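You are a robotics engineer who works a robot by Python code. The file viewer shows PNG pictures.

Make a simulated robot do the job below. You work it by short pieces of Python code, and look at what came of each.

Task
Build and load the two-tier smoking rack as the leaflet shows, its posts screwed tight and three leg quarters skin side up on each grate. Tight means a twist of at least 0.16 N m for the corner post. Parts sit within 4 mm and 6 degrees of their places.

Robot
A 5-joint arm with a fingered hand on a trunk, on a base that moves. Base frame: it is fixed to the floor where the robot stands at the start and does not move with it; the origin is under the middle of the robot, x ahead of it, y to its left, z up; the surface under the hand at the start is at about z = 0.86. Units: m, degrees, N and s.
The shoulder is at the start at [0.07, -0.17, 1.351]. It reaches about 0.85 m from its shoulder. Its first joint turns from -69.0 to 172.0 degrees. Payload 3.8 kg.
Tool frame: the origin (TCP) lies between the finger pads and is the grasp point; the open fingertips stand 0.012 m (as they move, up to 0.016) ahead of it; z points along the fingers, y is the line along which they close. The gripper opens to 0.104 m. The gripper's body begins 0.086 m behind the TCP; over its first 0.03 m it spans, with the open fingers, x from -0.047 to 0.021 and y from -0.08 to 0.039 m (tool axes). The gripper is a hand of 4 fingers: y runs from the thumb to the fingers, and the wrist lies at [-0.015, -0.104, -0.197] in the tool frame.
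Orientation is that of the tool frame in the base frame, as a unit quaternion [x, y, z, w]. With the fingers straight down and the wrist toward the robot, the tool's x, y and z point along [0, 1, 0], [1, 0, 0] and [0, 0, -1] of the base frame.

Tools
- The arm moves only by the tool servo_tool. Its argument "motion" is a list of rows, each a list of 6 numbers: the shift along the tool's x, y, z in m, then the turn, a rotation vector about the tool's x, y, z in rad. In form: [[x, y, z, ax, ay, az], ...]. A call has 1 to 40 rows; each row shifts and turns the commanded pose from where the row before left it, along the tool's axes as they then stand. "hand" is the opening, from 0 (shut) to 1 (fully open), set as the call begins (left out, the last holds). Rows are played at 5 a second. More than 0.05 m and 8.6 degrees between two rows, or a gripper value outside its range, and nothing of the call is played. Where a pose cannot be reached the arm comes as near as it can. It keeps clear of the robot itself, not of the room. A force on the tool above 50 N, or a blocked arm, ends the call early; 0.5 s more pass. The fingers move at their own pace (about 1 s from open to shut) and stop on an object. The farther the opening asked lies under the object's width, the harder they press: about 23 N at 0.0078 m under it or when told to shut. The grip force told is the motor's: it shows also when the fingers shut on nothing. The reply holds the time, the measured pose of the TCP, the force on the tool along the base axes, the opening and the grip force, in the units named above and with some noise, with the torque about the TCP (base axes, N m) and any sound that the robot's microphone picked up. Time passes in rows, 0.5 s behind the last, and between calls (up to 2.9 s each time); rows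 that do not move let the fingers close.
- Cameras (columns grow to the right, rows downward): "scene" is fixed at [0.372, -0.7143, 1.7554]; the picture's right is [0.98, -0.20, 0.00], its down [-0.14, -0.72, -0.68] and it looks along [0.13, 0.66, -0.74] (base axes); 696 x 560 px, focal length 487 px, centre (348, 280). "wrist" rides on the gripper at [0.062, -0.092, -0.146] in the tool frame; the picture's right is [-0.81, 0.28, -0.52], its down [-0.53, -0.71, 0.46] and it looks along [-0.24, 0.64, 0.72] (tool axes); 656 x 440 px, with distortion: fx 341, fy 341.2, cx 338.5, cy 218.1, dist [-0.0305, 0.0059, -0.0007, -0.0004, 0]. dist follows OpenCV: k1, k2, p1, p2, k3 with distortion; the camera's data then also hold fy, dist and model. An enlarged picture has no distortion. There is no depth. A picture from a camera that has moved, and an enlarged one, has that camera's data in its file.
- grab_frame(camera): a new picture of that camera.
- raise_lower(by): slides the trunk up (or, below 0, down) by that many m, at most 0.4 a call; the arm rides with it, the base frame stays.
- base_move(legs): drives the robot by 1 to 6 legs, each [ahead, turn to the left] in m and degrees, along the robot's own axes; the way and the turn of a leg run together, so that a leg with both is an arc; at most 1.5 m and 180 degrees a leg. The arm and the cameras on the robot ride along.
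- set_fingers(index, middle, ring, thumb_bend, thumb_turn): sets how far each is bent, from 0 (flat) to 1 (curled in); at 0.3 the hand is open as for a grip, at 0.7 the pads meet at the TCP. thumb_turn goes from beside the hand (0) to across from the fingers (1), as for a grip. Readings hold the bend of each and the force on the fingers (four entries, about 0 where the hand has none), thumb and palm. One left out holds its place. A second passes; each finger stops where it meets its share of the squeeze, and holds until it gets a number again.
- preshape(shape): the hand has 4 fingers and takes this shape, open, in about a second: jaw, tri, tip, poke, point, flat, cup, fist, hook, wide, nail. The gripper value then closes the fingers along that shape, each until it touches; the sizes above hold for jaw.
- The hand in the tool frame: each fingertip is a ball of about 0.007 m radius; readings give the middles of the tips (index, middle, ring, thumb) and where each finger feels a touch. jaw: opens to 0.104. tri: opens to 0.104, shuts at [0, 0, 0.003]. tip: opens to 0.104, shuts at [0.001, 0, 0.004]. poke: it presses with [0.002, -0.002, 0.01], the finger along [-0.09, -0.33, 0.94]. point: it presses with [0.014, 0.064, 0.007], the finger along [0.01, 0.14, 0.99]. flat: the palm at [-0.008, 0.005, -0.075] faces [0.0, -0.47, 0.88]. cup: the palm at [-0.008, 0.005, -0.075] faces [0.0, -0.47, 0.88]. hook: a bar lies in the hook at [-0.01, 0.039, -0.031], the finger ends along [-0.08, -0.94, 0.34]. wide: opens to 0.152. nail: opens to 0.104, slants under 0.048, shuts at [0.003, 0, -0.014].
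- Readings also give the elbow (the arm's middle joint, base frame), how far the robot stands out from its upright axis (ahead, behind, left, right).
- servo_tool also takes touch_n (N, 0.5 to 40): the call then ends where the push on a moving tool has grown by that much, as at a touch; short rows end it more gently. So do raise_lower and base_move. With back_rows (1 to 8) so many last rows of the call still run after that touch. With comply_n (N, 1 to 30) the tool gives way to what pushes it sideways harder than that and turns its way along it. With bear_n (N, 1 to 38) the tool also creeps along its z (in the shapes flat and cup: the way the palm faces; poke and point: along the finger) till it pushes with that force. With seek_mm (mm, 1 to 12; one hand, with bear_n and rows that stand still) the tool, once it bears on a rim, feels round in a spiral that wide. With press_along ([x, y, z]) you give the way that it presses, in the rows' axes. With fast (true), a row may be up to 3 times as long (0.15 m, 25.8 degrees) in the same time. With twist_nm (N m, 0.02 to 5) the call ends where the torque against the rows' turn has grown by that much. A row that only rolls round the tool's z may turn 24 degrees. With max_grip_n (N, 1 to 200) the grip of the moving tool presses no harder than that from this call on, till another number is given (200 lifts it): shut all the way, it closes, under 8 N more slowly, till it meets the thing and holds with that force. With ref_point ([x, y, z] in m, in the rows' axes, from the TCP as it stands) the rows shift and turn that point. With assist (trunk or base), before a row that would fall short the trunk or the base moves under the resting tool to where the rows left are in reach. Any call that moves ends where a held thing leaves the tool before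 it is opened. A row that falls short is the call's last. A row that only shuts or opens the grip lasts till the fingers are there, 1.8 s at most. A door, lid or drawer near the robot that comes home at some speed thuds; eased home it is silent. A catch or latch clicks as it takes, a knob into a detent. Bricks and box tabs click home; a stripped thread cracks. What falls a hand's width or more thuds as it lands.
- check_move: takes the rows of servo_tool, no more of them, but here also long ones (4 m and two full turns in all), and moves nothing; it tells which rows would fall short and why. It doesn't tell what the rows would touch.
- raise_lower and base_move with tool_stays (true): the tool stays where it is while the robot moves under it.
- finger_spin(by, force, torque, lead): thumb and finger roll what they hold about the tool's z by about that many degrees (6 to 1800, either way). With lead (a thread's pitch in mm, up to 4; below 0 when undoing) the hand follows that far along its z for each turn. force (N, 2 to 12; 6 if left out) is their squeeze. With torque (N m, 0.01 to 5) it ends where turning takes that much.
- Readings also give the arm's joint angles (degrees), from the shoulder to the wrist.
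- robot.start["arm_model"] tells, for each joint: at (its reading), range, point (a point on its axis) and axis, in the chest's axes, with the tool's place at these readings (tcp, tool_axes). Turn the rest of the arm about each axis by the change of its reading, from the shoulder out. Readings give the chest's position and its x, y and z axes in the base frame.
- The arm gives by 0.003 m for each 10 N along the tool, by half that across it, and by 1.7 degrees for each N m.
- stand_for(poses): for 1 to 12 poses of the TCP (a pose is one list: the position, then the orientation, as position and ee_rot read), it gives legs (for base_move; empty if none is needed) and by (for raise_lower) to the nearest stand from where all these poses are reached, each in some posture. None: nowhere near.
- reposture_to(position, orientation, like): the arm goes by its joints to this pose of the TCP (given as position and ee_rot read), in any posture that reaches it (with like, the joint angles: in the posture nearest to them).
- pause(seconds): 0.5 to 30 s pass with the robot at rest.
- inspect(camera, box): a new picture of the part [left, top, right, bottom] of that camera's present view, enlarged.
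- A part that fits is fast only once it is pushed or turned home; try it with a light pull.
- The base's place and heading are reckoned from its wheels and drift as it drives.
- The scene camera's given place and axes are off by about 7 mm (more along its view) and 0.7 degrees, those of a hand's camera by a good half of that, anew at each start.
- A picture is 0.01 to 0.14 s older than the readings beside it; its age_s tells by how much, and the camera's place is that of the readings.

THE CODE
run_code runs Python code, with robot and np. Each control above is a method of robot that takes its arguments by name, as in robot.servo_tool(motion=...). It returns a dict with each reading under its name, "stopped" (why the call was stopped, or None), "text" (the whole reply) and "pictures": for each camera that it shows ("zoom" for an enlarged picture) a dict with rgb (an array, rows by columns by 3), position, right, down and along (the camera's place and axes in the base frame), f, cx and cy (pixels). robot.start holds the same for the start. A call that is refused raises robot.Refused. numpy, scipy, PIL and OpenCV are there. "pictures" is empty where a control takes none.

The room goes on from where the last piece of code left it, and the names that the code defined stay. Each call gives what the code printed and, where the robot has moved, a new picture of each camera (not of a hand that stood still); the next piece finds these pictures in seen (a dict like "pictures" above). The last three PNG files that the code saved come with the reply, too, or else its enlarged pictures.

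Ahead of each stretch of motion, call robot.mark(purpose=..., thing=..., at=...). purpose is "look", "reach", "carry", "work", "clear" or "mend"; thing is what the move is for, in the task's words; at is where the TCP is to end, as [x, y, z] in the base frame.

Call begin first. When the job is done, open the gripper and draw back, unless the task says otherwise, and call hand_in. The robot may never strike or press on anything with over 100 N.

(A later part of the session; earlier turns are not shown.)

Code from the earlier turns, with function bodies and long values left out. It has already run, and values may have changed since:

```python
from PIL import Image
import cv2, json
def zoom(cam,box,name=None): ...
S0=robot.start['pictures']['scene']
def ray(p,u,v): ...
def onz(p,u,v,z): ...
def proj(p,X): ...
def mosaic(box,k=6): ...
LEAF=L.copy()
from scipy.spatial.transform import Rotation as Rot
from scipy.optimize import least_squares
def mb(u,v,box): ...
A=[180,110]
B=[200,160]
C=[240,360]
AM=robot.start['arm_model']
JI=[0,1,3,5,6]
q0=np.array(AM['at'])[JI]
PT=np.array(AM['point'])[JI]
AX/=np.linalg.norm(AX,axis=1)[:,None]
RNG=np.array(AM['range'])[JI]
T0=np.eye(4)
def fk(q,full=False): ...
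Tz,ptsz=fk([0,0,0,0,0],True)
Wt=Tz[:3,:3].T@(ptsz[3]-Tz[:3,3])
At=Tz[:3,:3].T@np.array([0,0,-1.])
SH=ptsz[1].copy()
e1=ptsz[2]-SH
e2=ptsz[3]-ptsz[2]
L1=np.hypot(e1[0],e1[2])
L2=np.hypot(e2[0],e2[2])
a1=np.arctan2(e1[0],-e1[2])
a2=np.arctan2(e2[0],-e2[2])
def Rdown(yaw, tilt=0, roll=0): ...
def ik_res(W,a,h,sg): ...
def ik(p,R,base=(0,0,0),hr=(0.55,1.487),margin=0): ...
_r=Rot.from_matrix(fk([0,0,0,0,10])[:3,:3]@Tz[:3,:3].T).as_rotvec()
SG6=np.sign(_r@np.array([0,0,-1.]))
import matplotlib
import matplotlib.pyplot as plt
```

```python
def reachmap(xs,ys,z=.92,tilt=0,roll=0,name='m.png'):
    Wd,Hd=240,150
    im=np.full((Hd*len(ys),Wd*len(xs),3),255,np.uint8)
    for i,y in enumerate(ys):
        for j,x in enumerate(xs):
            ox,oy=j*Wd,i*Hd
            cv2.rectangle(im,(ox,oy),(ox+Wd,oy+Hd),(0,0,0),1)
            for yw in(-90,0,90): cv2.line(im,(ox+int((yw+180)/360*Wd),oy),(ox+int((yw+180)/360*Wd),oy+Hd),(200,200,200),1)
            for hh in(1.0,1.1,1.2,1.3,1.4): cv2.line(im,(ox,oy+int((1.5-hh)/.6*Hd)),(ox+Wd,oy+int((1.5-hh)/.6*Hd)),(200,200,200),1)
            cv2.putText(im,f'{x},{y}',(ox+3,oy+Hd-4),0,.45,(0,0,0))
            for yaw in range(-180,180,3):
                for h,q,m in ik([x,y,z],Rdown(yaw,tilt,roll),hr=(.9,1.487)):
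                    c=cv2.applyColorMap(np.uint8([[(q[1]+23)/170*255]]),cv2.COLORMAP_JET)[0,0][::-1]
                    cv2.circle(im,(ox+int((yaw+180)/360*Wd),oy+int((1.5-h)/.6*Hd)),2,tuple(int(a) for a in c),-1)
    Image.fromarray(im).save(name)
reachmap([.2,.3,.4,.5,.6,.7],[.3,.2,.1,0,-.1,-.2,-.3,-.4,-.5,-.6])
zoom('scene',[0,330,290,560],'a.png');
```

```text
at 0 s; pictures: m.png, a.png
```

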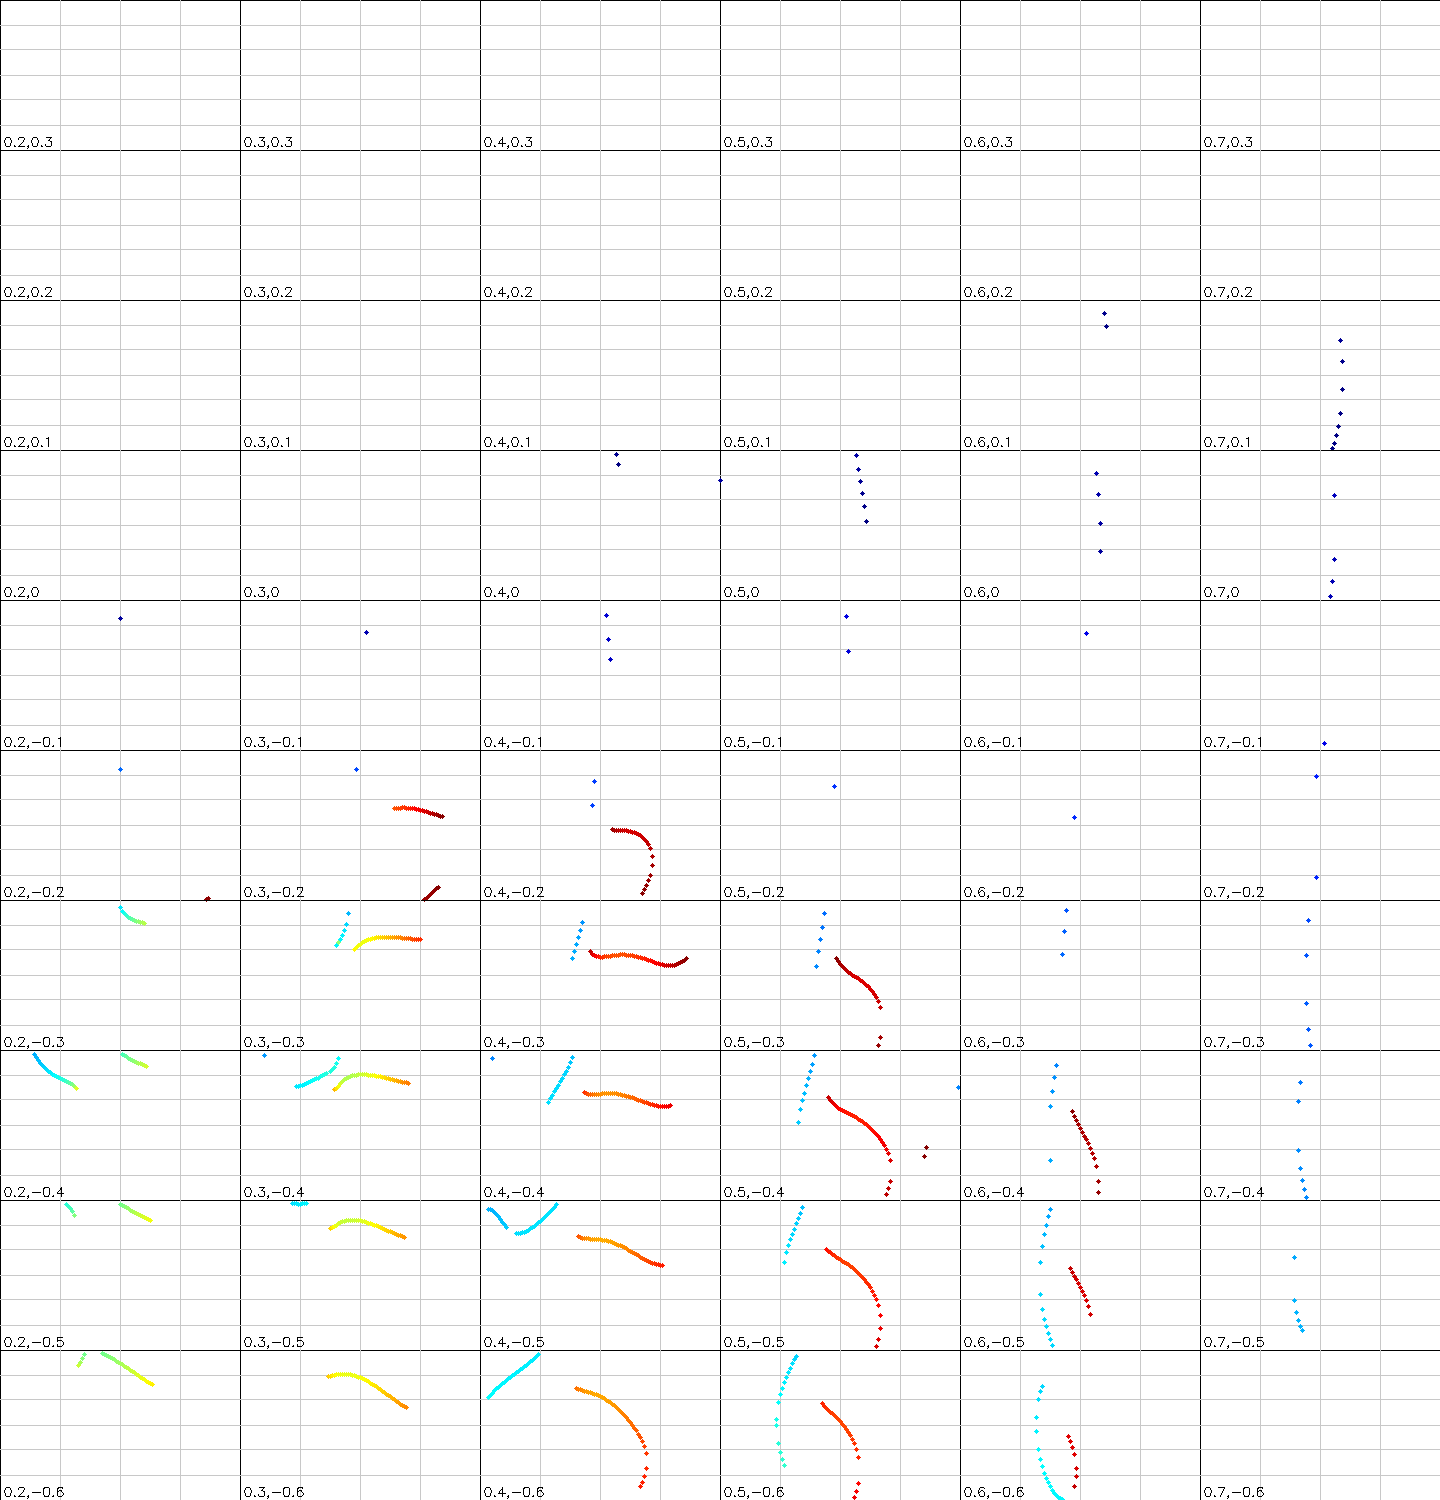

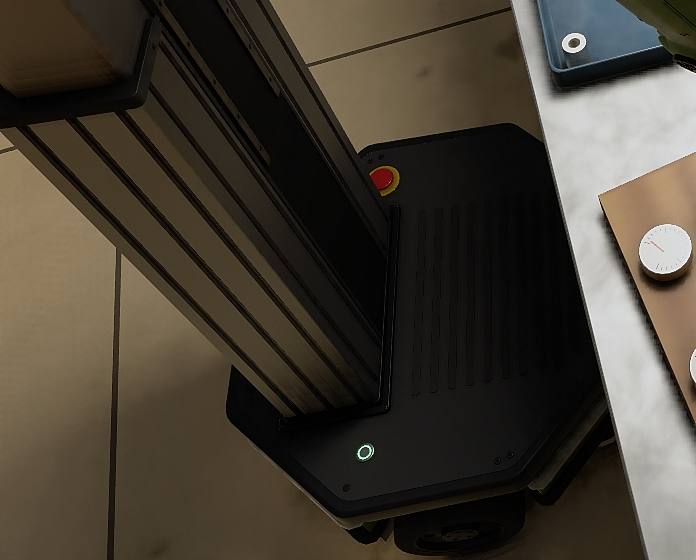

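```python
def ortho(p,center,yaw,size,z,res=2000):
    # top view of plane z; image up = direction yaw, image left = yaw+90
    w,h=int(size[0]*res),int(size[1]*res)
    c,s=np.cos(np.radians(yaw)),np.sin(np.radians(yaw))
    jj,ii=np.meshgrid(np.arange(w),np.arange(h)); a=(h/2-ii)/res; b=(w/2-jj)/res
    X=np.stack([center[0]+a*c-b*s,center[1]+a*s+b*c,np.full(a.shape,z)],-1).reshape(-1,3)
    uv=proj(p,X).reshape(h,w,2).astype(np.float32)
    return cv2.remap(p['rgb'],uv[...,0],uv[...,1],cv2.INTER_CUBIC)
def big(box,k=6):
    m=mosaic(box,k); return dict(rgb=m,position=S0['position'],right=S0['right'],down=S0['down'],along=S0['along'],f=S0['f']*k,cx=(S0['cx']-box[0])*k,cy=(S0['cy']-box[1])*k)
BIG0=big([170,100,490,540])
Image.fromarray(ortho(BIG0,[.59,.235],9.2,(.52,.3),.91,3000)).save('a.png')
p=zoom('scene',[400,380,630,560]); Image.fromarray((255*(p['rgb']/255.)**.5).astype(np.uint8)).save('b.png')
WZ0=zoom('wrist',[60,290,280,440],'c.png'); print({a:b for a,b in WZ0.items() if a!='rgb'})
```

```text
{'position': array([ 0.4111, -0.2518,  1.1755]), 'right': array([ 0.275 , -0.8106,  0.517 ]), 'down': array([-0.7143, -0.5322, -0.4545]), 'along': array([ 0.6436, -0.2443, -0.7254]), 'f': 968.5, 'cx': 817.7, 'cy': -204.9, 'age_s': 0.103}
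at 0 s; pictures: a.png, b.png, c.png
```

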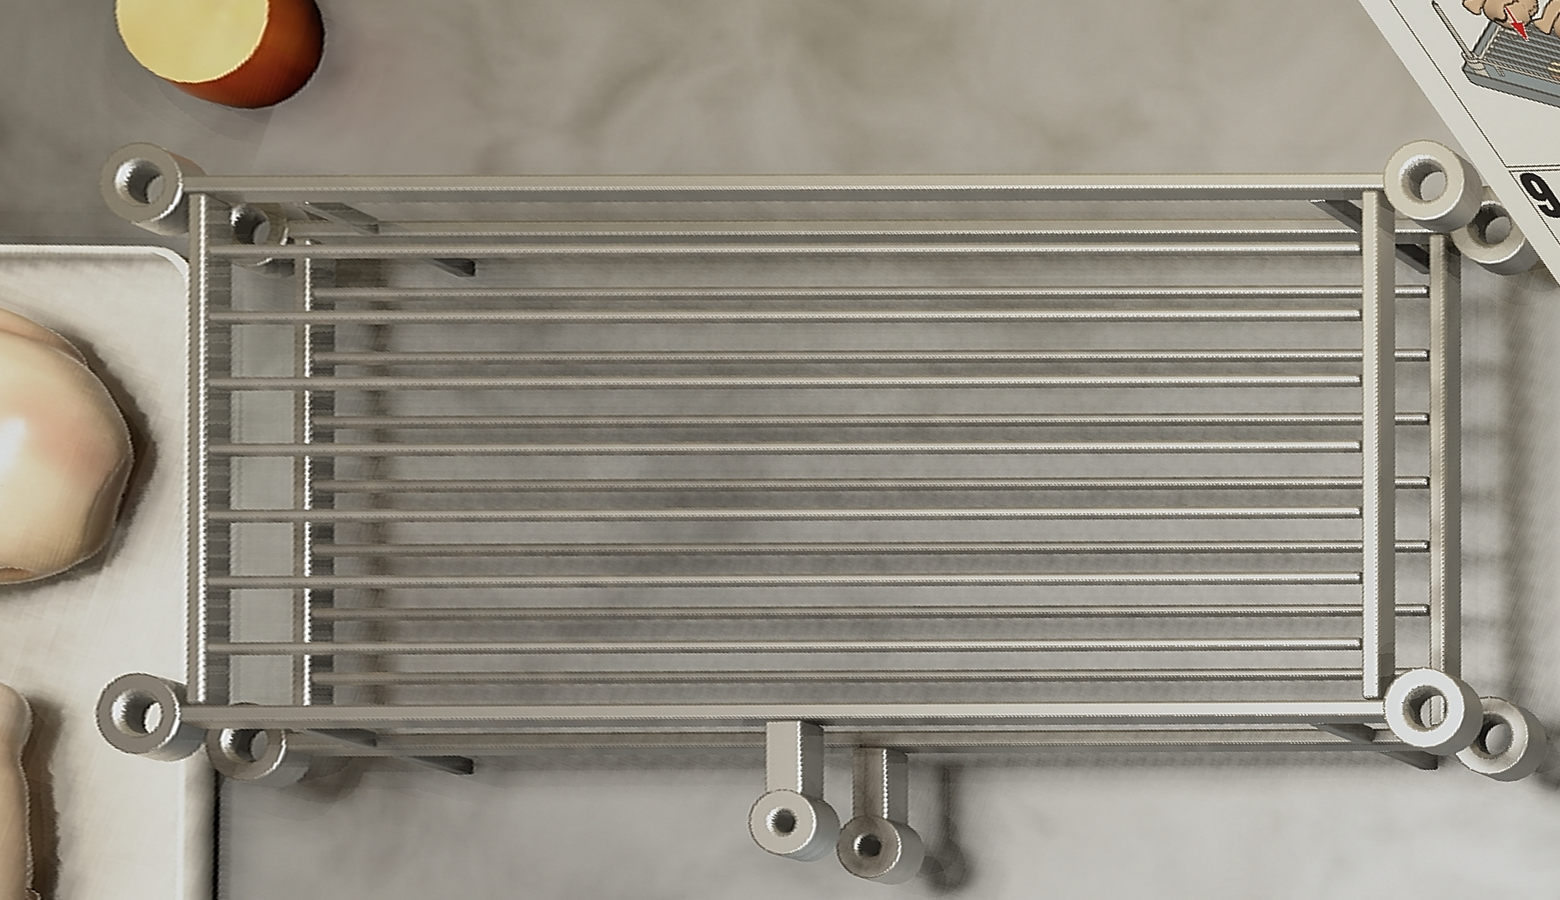

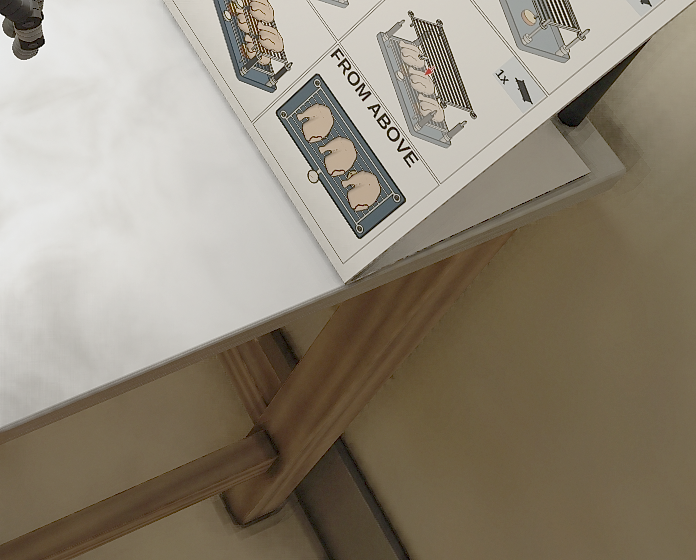

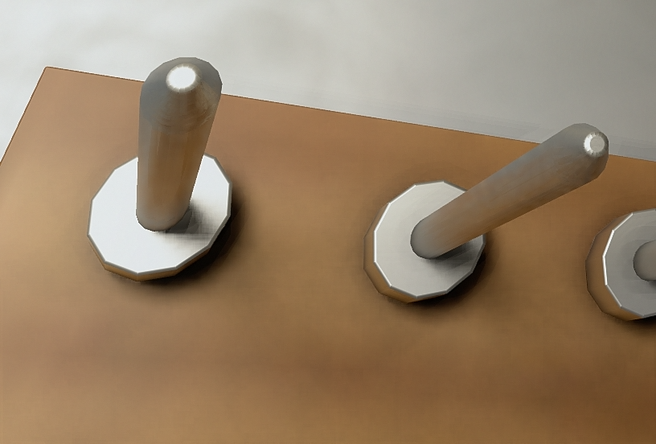

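```python
def tri(obs):
    Am=np.zeros((3,3)); b=np.zeros(3)
    for p,u,v in obs:
        d=ray(p,u,v); M=np.eye(3)-np.outer(d,d); Am+=M; b+=M@np.array(p['position'])
    X=np.linalg.solve(Am,b)
    return X,[float(np.linalg.norm(np.cross(X-p['position'],ray(p,u,v)))) for p,u,v in obs]
W0=robot.start['pictures']['wrist']
print('c1',tri([(S0,*mb(525,160,C)),(WZ0,160,213)]))
print('c2',tri([(S0,*mb(609,306,C)),(WZ0,428,242)]))
print('t3',tri([(S0,*mb(709,273,C)),(W0,318,349)]))
print('t4',tri([(S0,*mb(818,453,C)),(W0,447,369)]))
print('ap',tri([(S0,*mb(1164,1006,B)),(W0,106,124)]))
print('lf',tri([(S0,*mb(1255,870,B)),(W0,84,66)]))
def height(p,base,u,v):
    zs=np.linspace(base[2]-.2,base[2]+.3,5001); X=np.c_[np.full_like(zs,base[0]),np.full_like(zs,base[1]),zs]
    e=np.linalg.norm(proj(p,X)-[u,v],axis=1); return zs[e.argmin()]-base[2],e.min()
print(height(S0,onz(S0,*mb(698,464,C),.89),*mb(709,273,C)))
print(height(S0,onz(S0,*mb(524,567,C),.875),*mb(520,454,C)))
Image.fromarray(ortho(BIG0,[.385,.635],9.7,(.36,.52),.88,2500)).save('a.png')
Image.fromarray(cv2.resize(LEAF[1200:1540,1480:1960],None,fx=3,fy=3,interpolation=cv2.INTER_CUBIC)).save('b.png')
Image.fromarray(ortho(BIG0,[.38,-.33],9.7,(.32,.26),.89,3000)).save('c.png')
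```

```text
c1 (array([ 0.4331, -0.238 ,  0.9361]), [0.005922448781999202, 0.005922448781999158])
c2 (array([ 0.4499, -0.288 ,  0.9272]), [0.005296140649269912, 0.005296140649269799])
t3 (array([ 0.4707, -0.3245,  1.0075]), [0.0036966393749247074, 0.0036966393749247144])
t4 (array([ 0.485 , -0.3925,  1.0311]), [0.004023031536514342, 0.004023031536514179])
ap (array([ 0.5886, -0.1234,  0.9213]), [0.004843821725193259, 0.004843821725193431])
lf (array([ 0.6437, -0.0587,  0.9022]), [0.00781999703885977, 0.007819997038859827])
(np.float64(0.12180000000000002), np.float64(0.9138081979493277))
(np.float64(0.0786), np.float64(0.7535899819195575))
at 0 s; pictures: a.png, b.png, c.png
```

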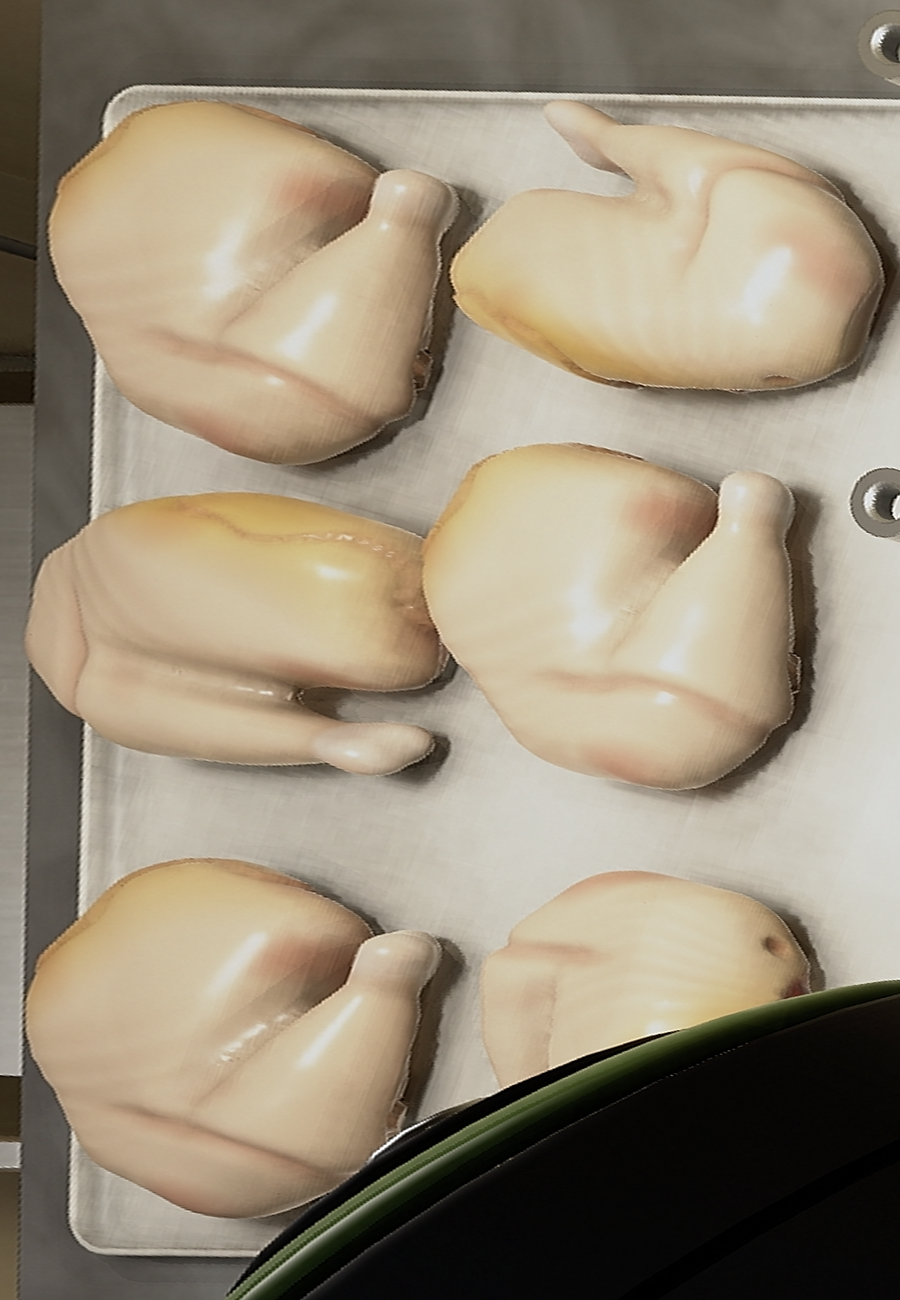

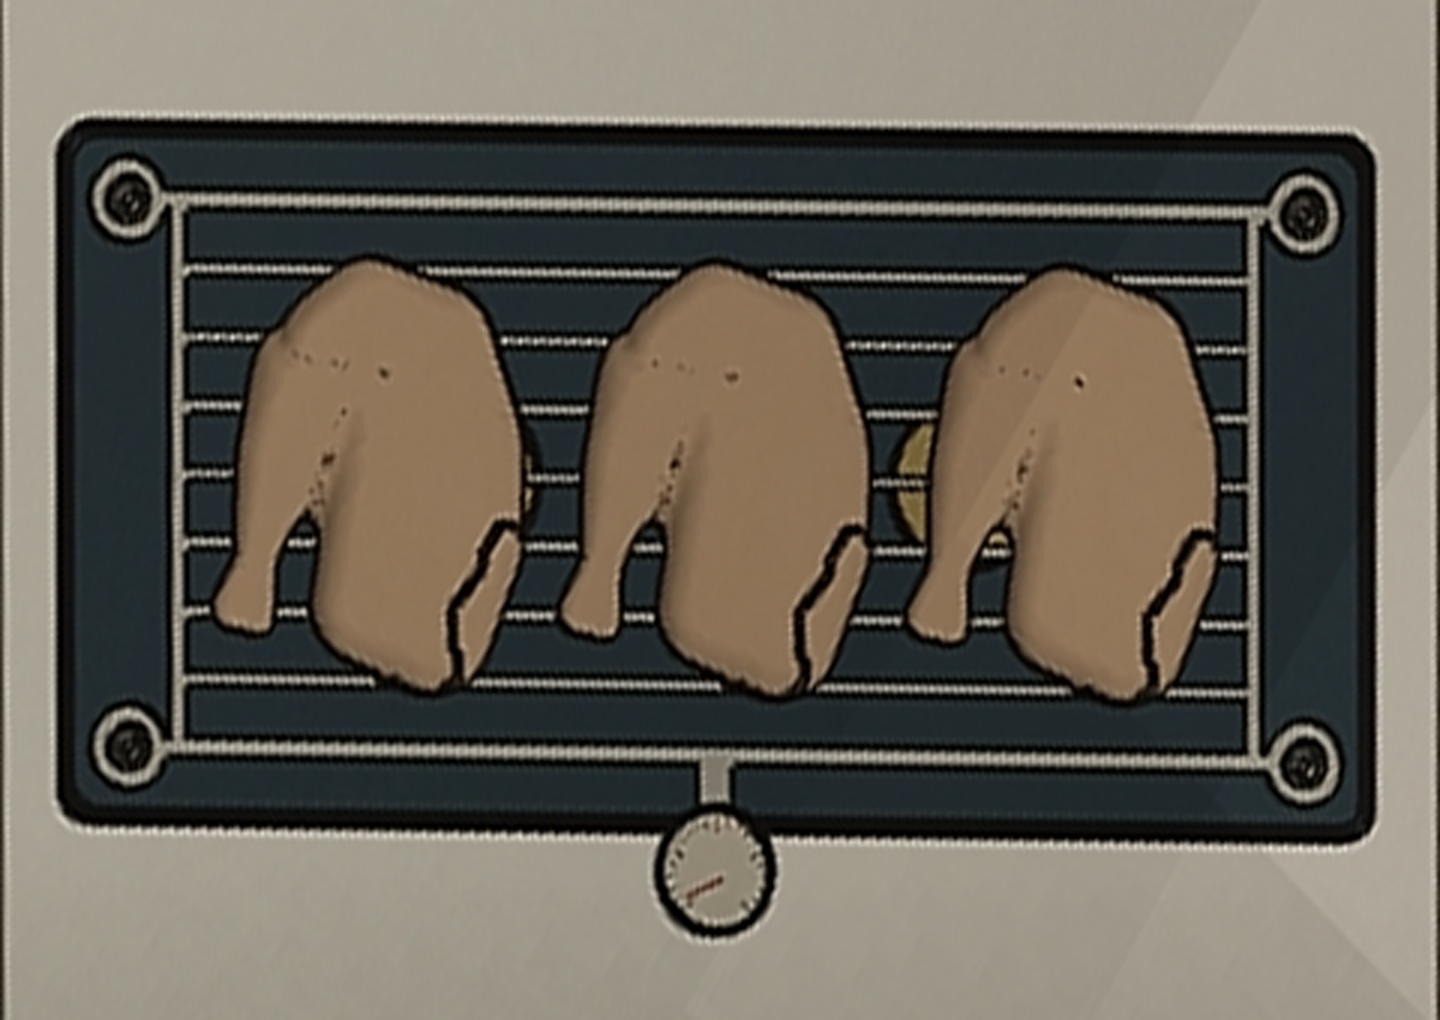

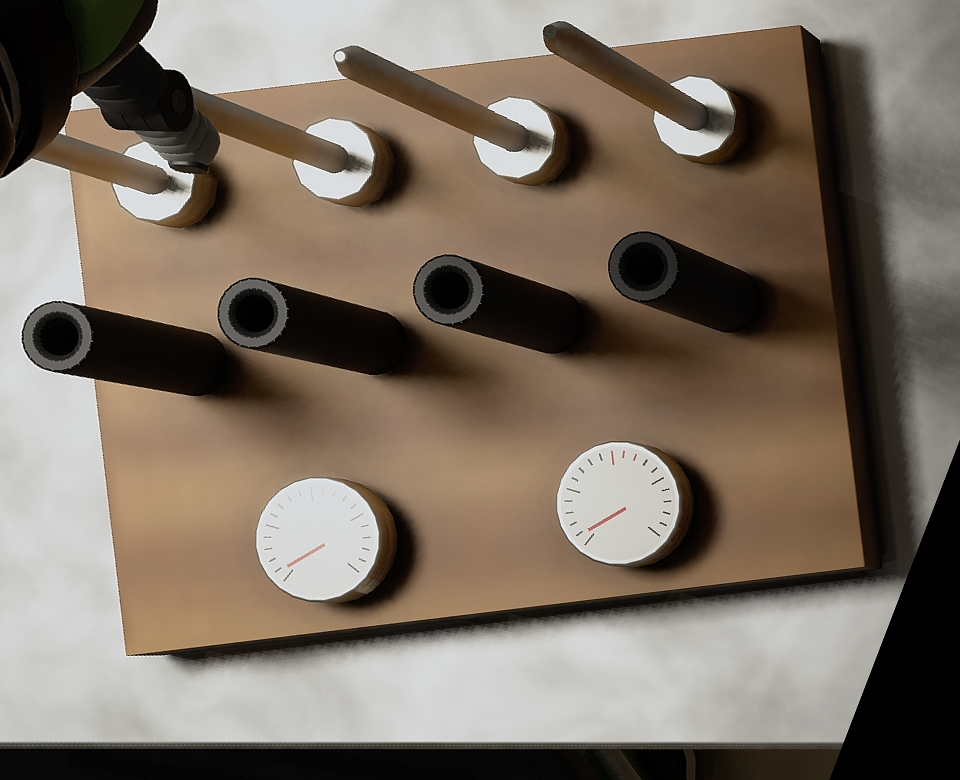

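```python
def Tm(R,p):
    T=np.eye(4); T[:3,:3]=R; T[:3,3]=p; return T
def chestT(b,h): return Tm(Rot.from_euler('z',b[2],degrees=True).as_matrix(),[b[0],b[1],h])
def ik5(p,d,Tc,seed,ax=(0,0,1),pt=(0,0,0)):
    # tool point pt at p, tool axis ax along d
    ax=np.array(ax,float); pt=np.array(pt,float); d=np.array(d,float)
    def f(q):
        T=Tc@fk(q); return np.r_[T[:3,:3]@pt+T[:3,3]-p,0.3*(T[:3,:3]@ax-d)]
    s=least_squares(f,seed,method='lm',x_scale=50.)
    return s.x,np.linalg.norm(s.fun)
def marg(q): return min((q-RNG[:,0]).min(),(RNG[:,1]-q).min())
def yawof(T): return np.degrees(np.arctan2(T[1,1],T[0,1]))
DN=np.array([0,0,-1.]); LOW=np.array([10,0,100,-70,0.])
for b in [(0,0,0),(-.12,0,0),(-.16,0,0),(-.12,0,8)]:
  for h in (1.40,1.46):
    print(b,h)
    for n,p in dict(p1=(.43,-.212,1.08),p1g=(.43,-.212,1.0),p4=(.482,-.386,1.08),p4g=(.482,-.386,1.0),FR=(.434,-.046,1.07),FRd=(.434,-.046,1.0),NR=(.261,-.073,1.07),NRd=(.261,-.073,1.0)).items():
        Tc=chestT(b,h); q,e=ik5(np.array(p),DN,Tc,LOW); print('  ',n,q.round(0),round(e,4),'m',round(marg(q)),'yaw',round(yawof(Tc@fk(q))))
```

```text
(0, 0, 0) 1.4
   p1 [   6.   11.  138. -108.   18.] 0.0 m 6 yaw -16
   p1g [ -4.  10. 129. -88.  17.] 0.0 m 15 yaw -13
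   p4 [  16.   32.  114. -110.   57.] 0.0 m 5 yaw -61
   p4g [  7.  30. 107. -93.  56.] 0.0 m 22 yaw -54
   FR [   7.  -19.  131. -106.  -33.] 0.0 m 4 yaw 30
   FRd [ -1. -18. 124. -90. -31.] 0.0 m 5 yaw 26
   NR [ -27.  -28.  161. -102.  -45.] 0.0 m -17 yaw 25
   NRd [-40. -31. 149. -75. -41.] 0.0 m -8 yaw 14
(0, 0, 0) 1.46
   p1 [ -2.  11. 131. -93.  18.] 0.0 m 13 yaw -14
   p1g [ -9.   9. 120. -75.  16.] 0.0 m 24 yaw -11
   p4 [  9.  31. 109. -98.  56.] 0.0 m 17 yaw -56
   p4g [  3.  28. 100. -79.  52.] 0.0 m 36 yaw -47
   FR [ -1. -18. 125. -92. -32.] 0.0 m 5 yaw 26
   FRd [ -6. -17. 116. -76. -29.] 0.0 m 6 yaw 22
   NR [-39. -31. 151. -78. -42.] 0.0 m -8 yaw 15
   NRd [-42. -26. 138. -60. -32.] 0.0 m -3 yaw 9
(-0.12, 0, 0) 1.4
   p1 [ 22.   8. 113. -99.  12.] 0.0 m 16 yaw -13
   p1g [ 15.   7. 105. -84.  12.] 0.0 m 30 yaw -11
   p4 [ 32.  25.  89. -92.  36.] 0.0 m 23 yaw -44
   p4g [ 27.  23.  81. -78.  35.] 0.0 m 37 yaw -40
   FR [ 23. -14. 107. -96. -21.] 0.0 m 9 yaw 23
   FRd [ 17. -13. 100. -83. -21.] 0.0 m 10 yaw 21
   NR [  -2.  -17.  143. -108.  -30.] 0.0 m 1 yaw 24
   NRd [-11. -17. 134. -89. -28.] 0.0 m 6 yaw 20
(-0.12, 0, 0) 1.46
   p1 [ 16.   7. 108. -87.  12.] 0.0 m 28 yaw -12
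   p1g [ 12.   7.  97. -72.  11.] 0.0 m 30 yaw -10
   p4 [ 28.  23.  84. -82.  36.] 0.0 m 33 yaw -41
   p4g [ 24.  21.  73. -66.  34.] 0.0 m 44 yaw -37
   FR [ 18. -13. 101. -85. -21.] 0.0 m 10 yaw 21
   FRd [ 14. -12.  92. -71. -20.] 0.0 m 11 yaw 19
   NR [-10. -17. 136. -91. -28.] 0.0 m 6 yaw 20
   NRd [-16. -15. 125. -74. -25.] 0.0 m 8 yaw 16
(-0.16, 0, 0) 1.4
   p1 [ 27.   7. 104. -95.  10.] 0.0 m 20 yaw -11
   p1g [ 21.   7.  96. -80.  10.] 0.0 m 30 yaw -10
   p4 [ 38.  22.  78. -85.  30.] 0.0 m 30 yaw -39
   p4g [ 34.  21.  70. -72.  30.] 0.0 m 43 yaw -36
   FR [ 29. -12.  97. -91. -18.] 0.0 m 11 yaw 21
   FRd [ 24. -12.  91. -79. -18.] 0.0 m 11 yaw 19
   NR [   4.  -15.  135. -106.  -26.] 0.0 m 8 yaw 23
   NRd [ -4. -15. 128. -89. -25.] 0.0 m 8 yaw 19
(-0.16, 0, 0) 1.46
   p1 [ 22.   7.  98. -84.  10.] 0.0 m 30 yaw -11
   p1g [ 18.   6.  87. -69.  10.] 0.0 m 29 yaw -10
   p4 [ 35.  21.  72. -76.  30.] 0.0 m 39 yaw -37
   p4g [ 33.  20.  60. -60.  28.] 0.0 m 43 yaw -34
   FR [ 24. -12.  92. -81. -18.] 0.0 m 11 yaw 20
   FRd [ 21. -11.  82. -68. -17.] 0.0 m 12 yaw 18
   NR [ -3. -15. 129. -91. -25.] 0.0 m 8 yaw 20
   NRd [ -9. -13. 119. -75. -22.] 0.0 m 10 yaw 16
(-0.12, 0, 8) 1.4
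   p1 [  18.   19.  117. -103.   31.] 0.0 m 12 yaw -23
   p1g [ 10.  18. 110. -87.  30.] 0.0 m 28 yaw -20
   p4 [  28.   34.   91. -100.   56.] 0.0 m 15 yaw -59
   p4g [ 21.  32.  84. -85.  55.] 0.0 m 30 yaw -54
   FR [ 20.  -4. 113. -97.  -7.] 0.0 m 18 yaw 15
   FRd [ 14.  -4. 107. -84.  -7.] 0.0 m 19 yaw 14
   NR [  -5.   -7.  148. -106.  -11.] 0.0 m -4 yaw 16
   NRd [-15.  -7. 138. -87. -11.] 0.0 m 6 yaw 15
(-0.12, 0, 8) 1.46
   p1 [ 11.  18. 112. -91.  30.] 0.0 m 24 yaw -21
   p1g [  6.  16. 102. -74.  28.] 0.0 m 39 yaw -17
   p4 [ 23.  33.  86. -89.  56.] 0.0 m 26 yaw -56
   p4g [ 18.  30.  76. -73.  52.] 0.0 m 42 yaw -48
   FR [ 15.  -4. 108. -86.  -7.] 0.0 m 19 yaw 14
   FRd [ 11.  -4.  98. -72.  -6.] 0.0 m 19 yaw 14
   NR [-14.  -7. 140. -89. -11.] 0.0 m 4 yaw 15
   NRd [-19.  -6. 129. -73.  -9.] 0.0 m 15 yaw 13
at 0 s; pictures: none, as the robot has not moved
```

```python
def Kof(p): return np.array([[p['f'],0,p['cx']],[0,p.get('fy',p['f']),p['cy']],[0,0,1]])
def Rof(p): return np.array([p['right'],p['down'],p['along']])
def snap(cam,k=4,box=None):
    Wd,Hd=(696,560) if cam=='scene' else (656,440)
    f,cx,cy=(487.1,348.,280.) if cam=='scene' else (341.,338.5,218.1)
    l,t,r_,b=box or (0,0,Wd,Hd)
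    tw,th=int(np.ceil(Wd/k)),int(np.ceil(Hd/k)); pad=0 if cam=='scene' else 12
    # continuous pixel convention: array index i covers [i,i+1) if OFF=.5
    Kb=np.array([[f*k,0,(cx-l+pad)*k],[0,f*k,(cy-t+pad)*k],[0,0,1]])
    out=np.zeros(((b-t+2*pad)*k,(r_-l+2*pad)*k,3),np.uint8); first=None
    for y in list(range(t,max(t+1,b-th),th-8))+[max(t,b-th)]:
        for x in list(range(l,max(l+1,r_-tw),tw-8))+[max(l,r_-tw)]:
            x=min(x,Wd-tw); y=min(y,Hd-th)
            p=zoom(cam,[x,y,x+tw,y+th]); first=first or p
            H=Kb@np.linalg.inv(Kof(p)); sh=np.array([[1,0,.5],[0,1,.5],[0,0,1]]); H=np.linalg.inv(sh)@H@sh
            m=np.zeros(p['rgb'].shape[:2],np.uint8); m[2:-2,2:-2]=255
            w=cv2.warpAffine(m,H[:2],(out.shape[1],out.shape[0]))>250
            out[w]=cv2.warpAffine(p['rgb'],H[:2],(out.shape[1],out.shape[0]),flags=cv2.INTER_CUBIC)[w]
    return dict(rgb=out,position=np.array(first['position']),right=np.array(first['right']),down=np.array(first['down']),along=np.array(first['along']),f=f*k,cx=Kb[0,2]-.5,cy=Kb[1,2]-.5,cam=cam)
ST=dict(robot.start); LOG=[dict(ST)]
def upd(r,show=True):
    global ST
    ST={**ST,**{k:v for k,v in r.items() if k!='pictures'}}; LOG.append(dict(ST))
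    if show: print('t',r.get('clock'),'stop',r.get('stopped'),'p',r.get('position'),'yaw %.1f'%yawof(toolT()),'zax',toolT()[:3,2].round(3),'F',r.get('force'),'Tq',r.get('wrist_torque'),'w',r.get('width'),'g',r.get('grasp_force'),'q',r.get('joint angles'),'chest',r.get('chest position'))
    return r
def toolT(s=None):
    s=s or ST; return Tm(Rot.from_quat(s['ee_rot']).as_matrix(),s['position'])
def chT(s=None):
    s=s or ST; return Tm(Rot.from_matrix(np.array(s['chest axes']).T).as_matrix(),s['chest position'])
def qnow(s=None): s=s or ST; return np.array(s['joint angles'])[JI]
V={}; STATION=0
def keep(name,cam='wrist',k=4,box=None):
    p=snap(cam,k,box); p['st']=dict(ST); p['station']=STATION; V[name]=p; return p
def show(p,name='a.png',w=1400,box=None):
    im=p['rgb'] if isinstance(p,dict) else p
    if box: im=im[max(0,box[1]):box[3],max(0,box[0]):box[2]]
    s=w/im.shape[1]; Image.fromarray(cv2.resize(im,None,fx=s,fy=s,interpolation=cv2.INTER_AREA if s<1 else cv2.INTER_CUBIC)).save(name); return s
import time; t=time.time()
keep('w0'); print(time.time()-t); keep('s0','scene',6,(170,100,650,545)); print(time.time()-t)
robot.mark(purpose='reach',thing='corner post',at=[.43,-.212,1.08])
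r=upd(robot.raise_lower(by=.11)); print(r['text'])
keep('w1'); show(V['w0'],'a.png',1360); show(V['w1'],'b.png',1360); print(V['w1']['rgb'].shape)
```

```text
31.756197452545166
76.07033181190491
t 1.8 stop None p [0.5047, -0.313, 1.1377] yaw 0.0 zax [-0.003  0.    -1.   ] F [-0.2, 0.7, -0.2] Tq [0.01, 0.0, -0.04] w 0.1034 g 0.0 q [-53.1, 139.9, 0.0, 115.2, 0.0, -25.2, 139.9] chest [-0.0001, -0.0004, 1.4613]
clock: 1.8
position: [0.5047, -0.313, 1.1377]
ee_rot: [0.707, 0.707, -0.001, -0.001]
force: [-0.2, 0.7, -0.2]
wrist_torque: [0.01, 0.0, -0.04]
width: 0.1034
grasp_force: 0.0
shape: jaw
bend: [0.3, 0.3, 0.3, 0.3, 0.97]
finger forces: [0.0, 0.0, 0.0, 0.0, 0.1, 0.0]
fingertips: [[0.0063, 0.0579, 0.0032], [-0.0114, 0.059, 0.0047], [-0.0271, 0.0592, 0.0002], [-0.0003, -0.0586, 0.0016]]
joint angles: [-53.1, 139.9, 0.0, 115.2, 0.0, -25.2, 139.9]
elbow: [0.2986, -0.3882, 1.5927]
trunk travel left (down, up): [-0.914, 0.026]
robot x, y, heading: [-0.0027, 0.0046, -0.1]
stands out: [0.581, 0.272, 0.309, 0.463]
chest position: [-0.0001, -0.0004, 1.4613]
chest axes: [[1.0, 0.0, -0.0003], [0.0, 1.0, 0.0003], [0.0003, -0.0003, 1.0]]
(1856, 2720, 3)
at 2 s; pictures: scene, wrist, a.png, b.png
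```

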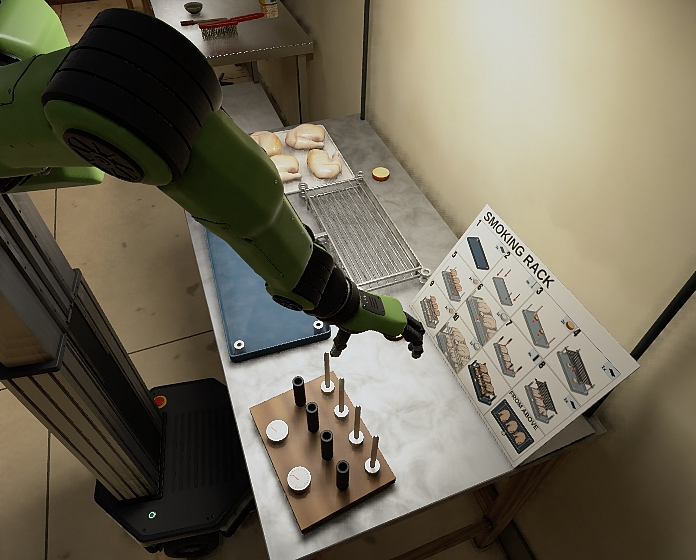

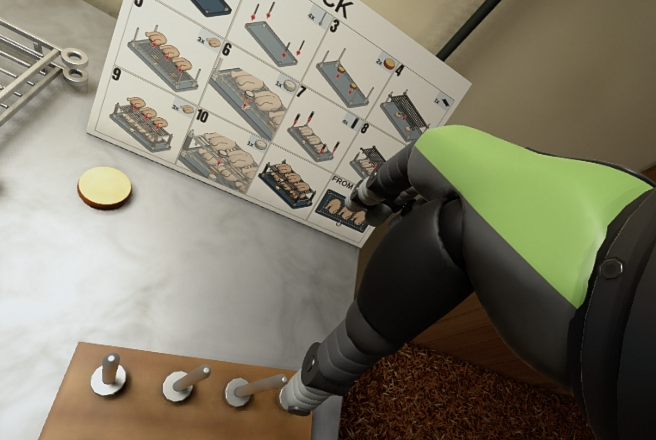

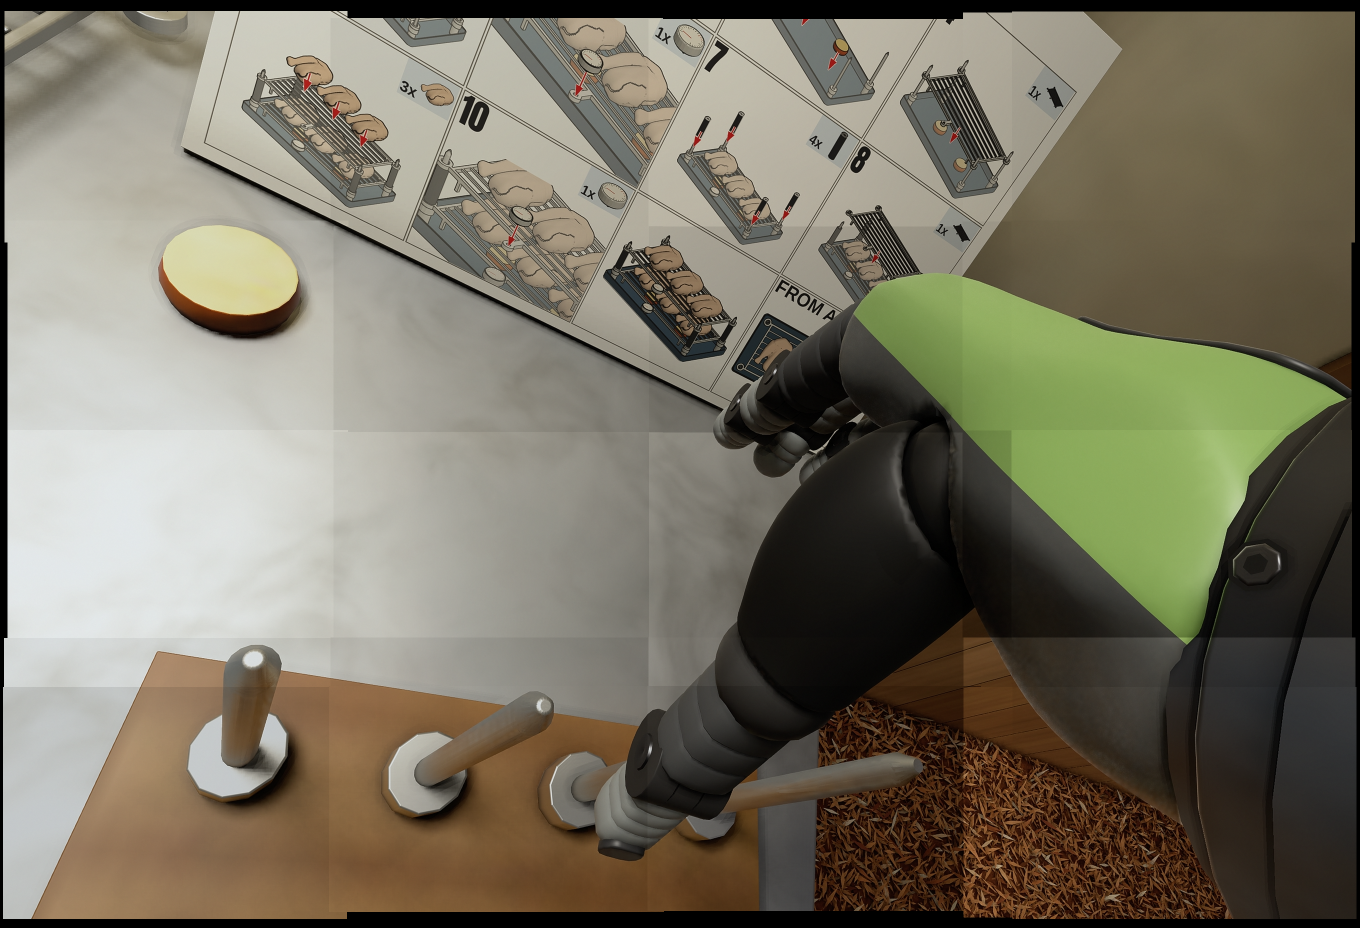

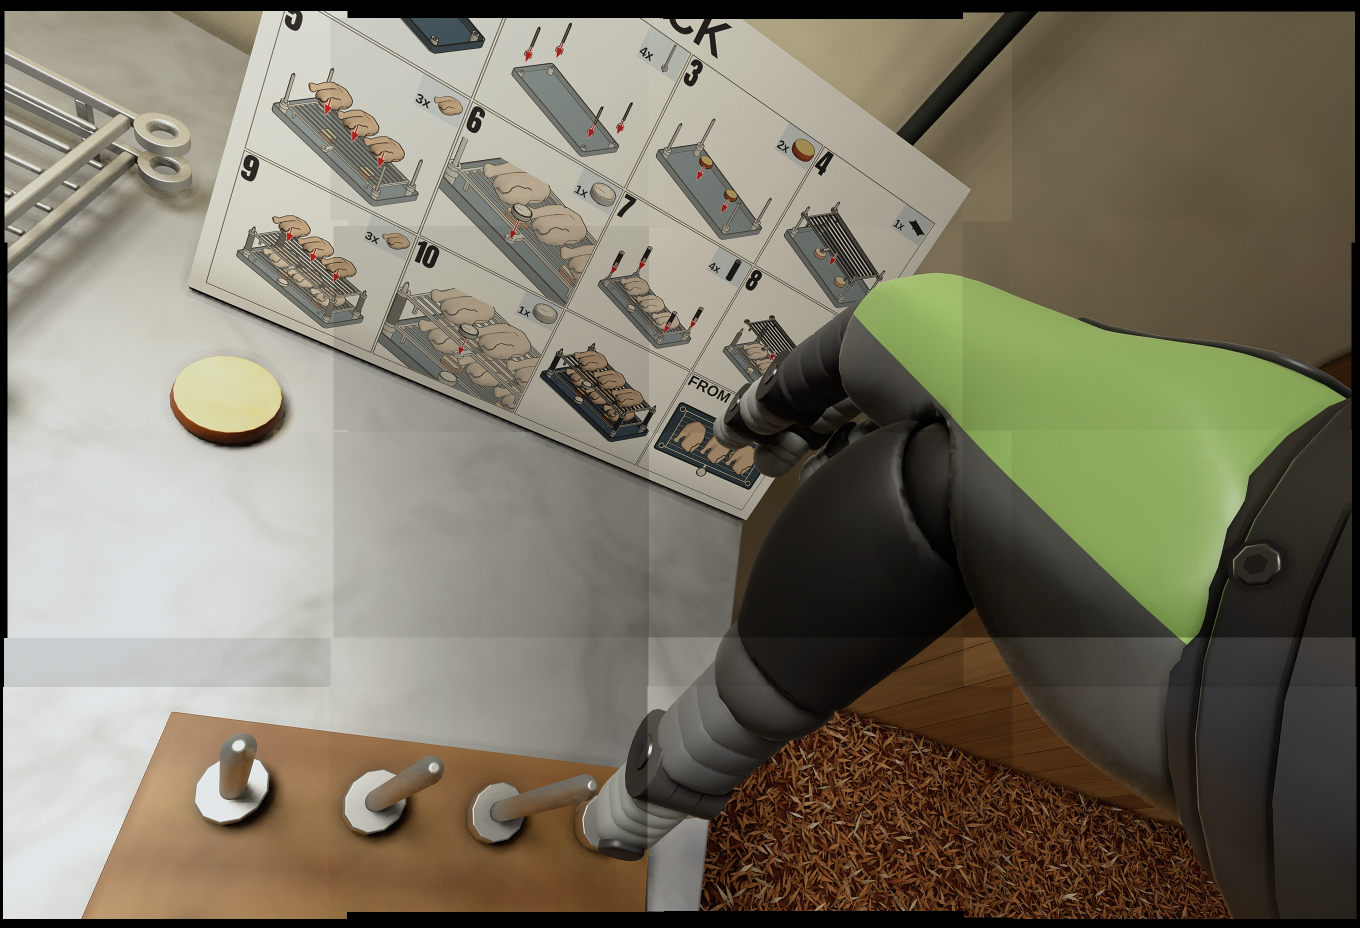

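```python
for i in range(3):
    r=robot.grab_frame(camera='wrist'); print({k:v for k,v in r.items() if k not in('pictures',)}, r['pictures']['wrist']['position'])
keep('s1','scene',6,(210,300,400,440))
robot.mark(purpose='reach',thing='corner post',at=[.43,-.212,1.08])
r=upd(robot.base_move(legs=[[-.14,0]])); print(r['text']); STATION=1
keep('w2',k=3); show(V['w2'],'a.png',1360)
```

```text
{'stopped': None, 'text': 'taken', 'taken': ''} [ 0.4129 -0.2521  1.2855]
{'stopped': None, 'text': 'taken', 'taken': ''} [ 0.4129 -0.2521  1.2855]
{'stopped': None, 'text': 'taken', 'taken': ''} [ 0.4129 -0.2521  1.2855]
t 3.6 stop None p [0.3623, -0.3144, 1.1399] yaw 0.0 zax [ 0.  0. -1.] F [0.5, -0.1, 0.6] Tq [0.0, 0.01, 0.03] w 0.1034 g 0.0 q [-53.1, 140.0, 0.0, 115.2, 0.0, -25.3, 140.0] chest [-0.1429, -0.0009, 1.4616]
clock: 3.6
position: [0.3623, -0.3144, 1.1399]
ee_rot: [0.707, 0.707, 0.0, 0.0]
force: [0.5, -0.1, 0.6]
wrist_torque: [0.0, 0.01, 0.03]
width: 0.1034
grasp_force: 0.0
shape: jaw
bend: [0.3, 0.3, 0.3, 0.3, 0.97]
finger forces: [0.0, 0.0, 0.1, 0.0, 0.1, 0.0]
fingertips: [[0.0063, 0.0579, 0.0032], [-0.0114, 0.059, 0.0047], [-0.0271, 0.0592, 0.0002], [-0.0003, -0.0586, 0.0016]]
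joint angles: [-53.1, 140.0, 0.0, 115.2, 0.0, -25.3, 140.0]
elbow: [0.155, -0.3881, 1.5936]
trunk travel left (down, up): [-0.914, 0.026]
robot x, y, heading: [-0.1409, 0.0022, -0.0]
stands out: [0.578, 0.272, 0.309, 0.463]
chest position: [-0.1429, -0.0009, 1.4616]
chest axes: [[1.0, -0.0001, 0.0015], [0.0001, 1.0, 0.0002], [-0.0015, -0.0002, 1.0]]
at 4 s; pictures: scene, wrist, a.png
```

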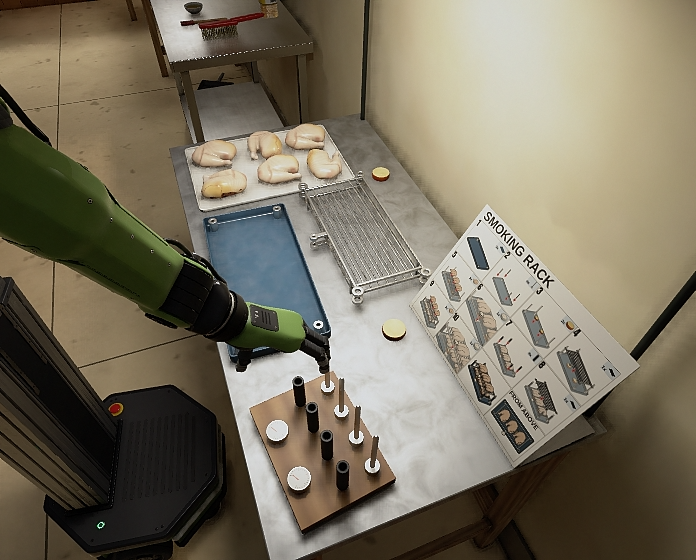

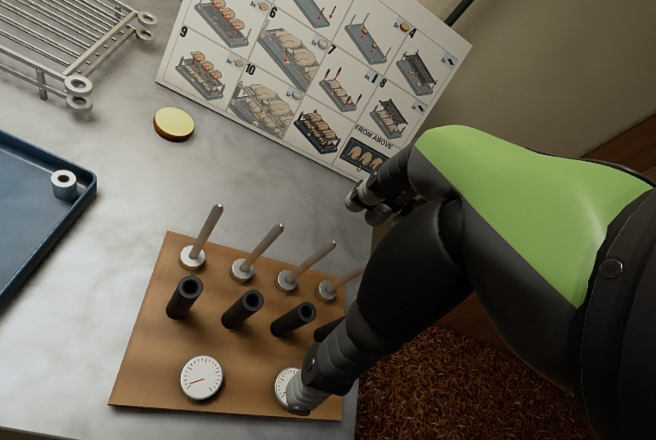

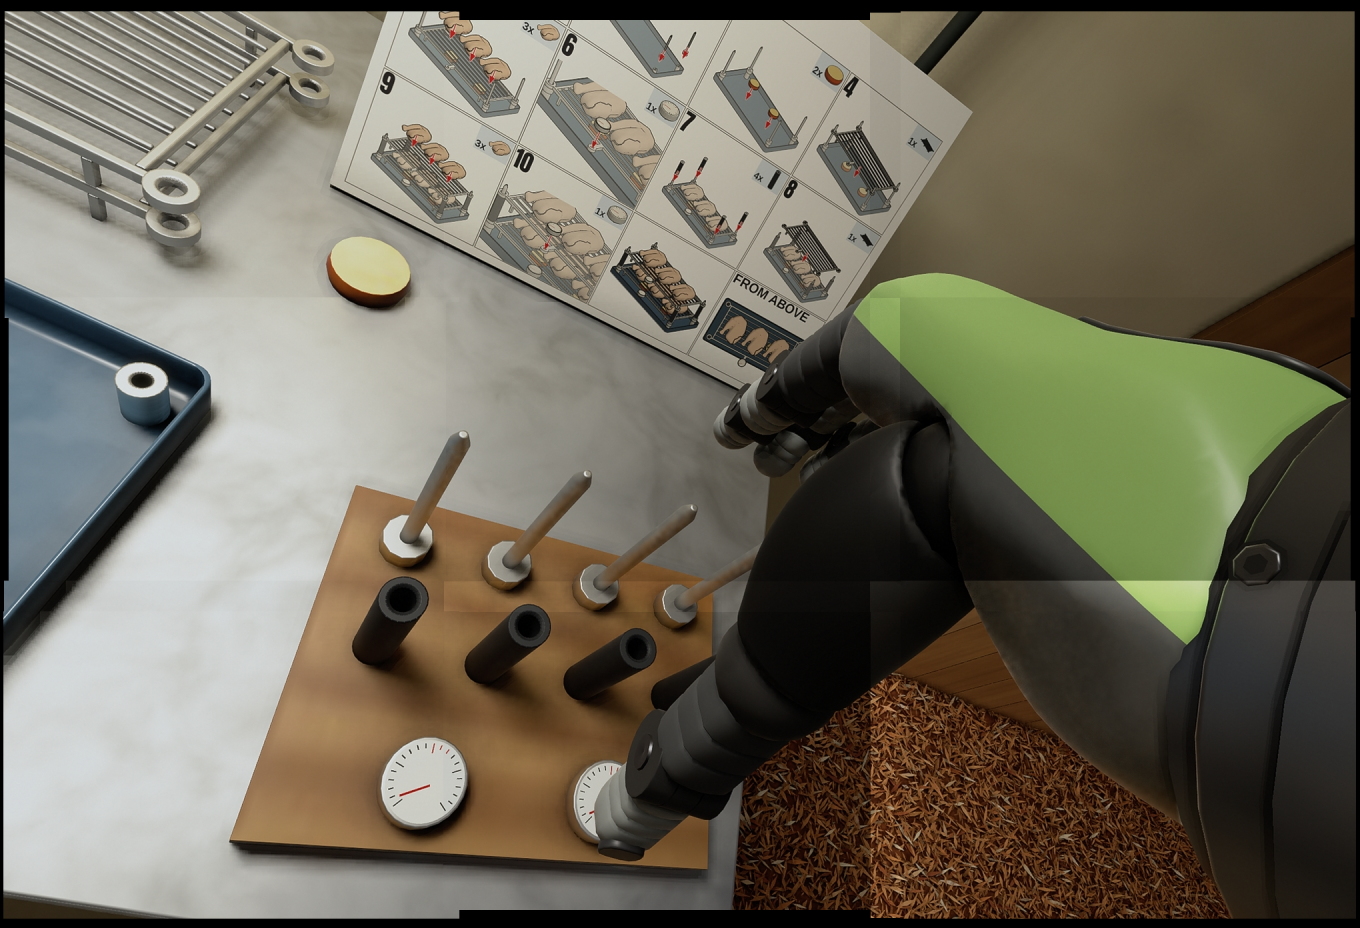

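```python
keep('s2','scene',6,(185,115,385,345))
for n,obs in dict(t1=[('w0',253*2,659*2),('w1',238*2,745*2),('w2',463*1.5,435*1.5)],t2=[('w0',543*2,706*2),('w1',434*2,768*2),('w2',587*1.5,474*1.5)],
   bc=[('w0',157*2,651*2),('w1',172*2,712*2),('w2',357*1.5,485*1.5)],ap=[('w0',230*2,269*2),('w1',227*2,393*2),('w2',369*1.5,266*1.5)],lf=[('w0',182*2,147*2),('w1',188*2,285*2),('w2',330*1.5,184*1.5)]).items():
    print(n,tri([(V[a],u,v) for a,u,v in obs]))
show(V['s2'],'a.png',1200)
```

```text
t1 (array([ 0.4463, -0.2339,  1.012 ]), [0.00047797923007530073, 0.0003947346501124547, 9.857194616985292e-05])
t2 (array([ 0.4636, -0.2921,  1.0127]), [0.0004312846128901231, 0.0004468676676176459, 0.00028778500951416976])
bc (array([ 0.4642, -0.1927,  0.8781]), [0.000539558102101573, 0.00046342461046335493, 0.00012677955374398205])
ap (array([ 0.6223, -0.1022,  0.8667]), [0.0004606888328900962, 0.00037791107713352156, 0.00023933658706634683])
lf (array([ 0.678 , -0.0363,  0.8569]), [0.00032992980864695226, 0.00027079423701908864, 0.00016817348382539325])
at 4 s; pictures: a.png
```

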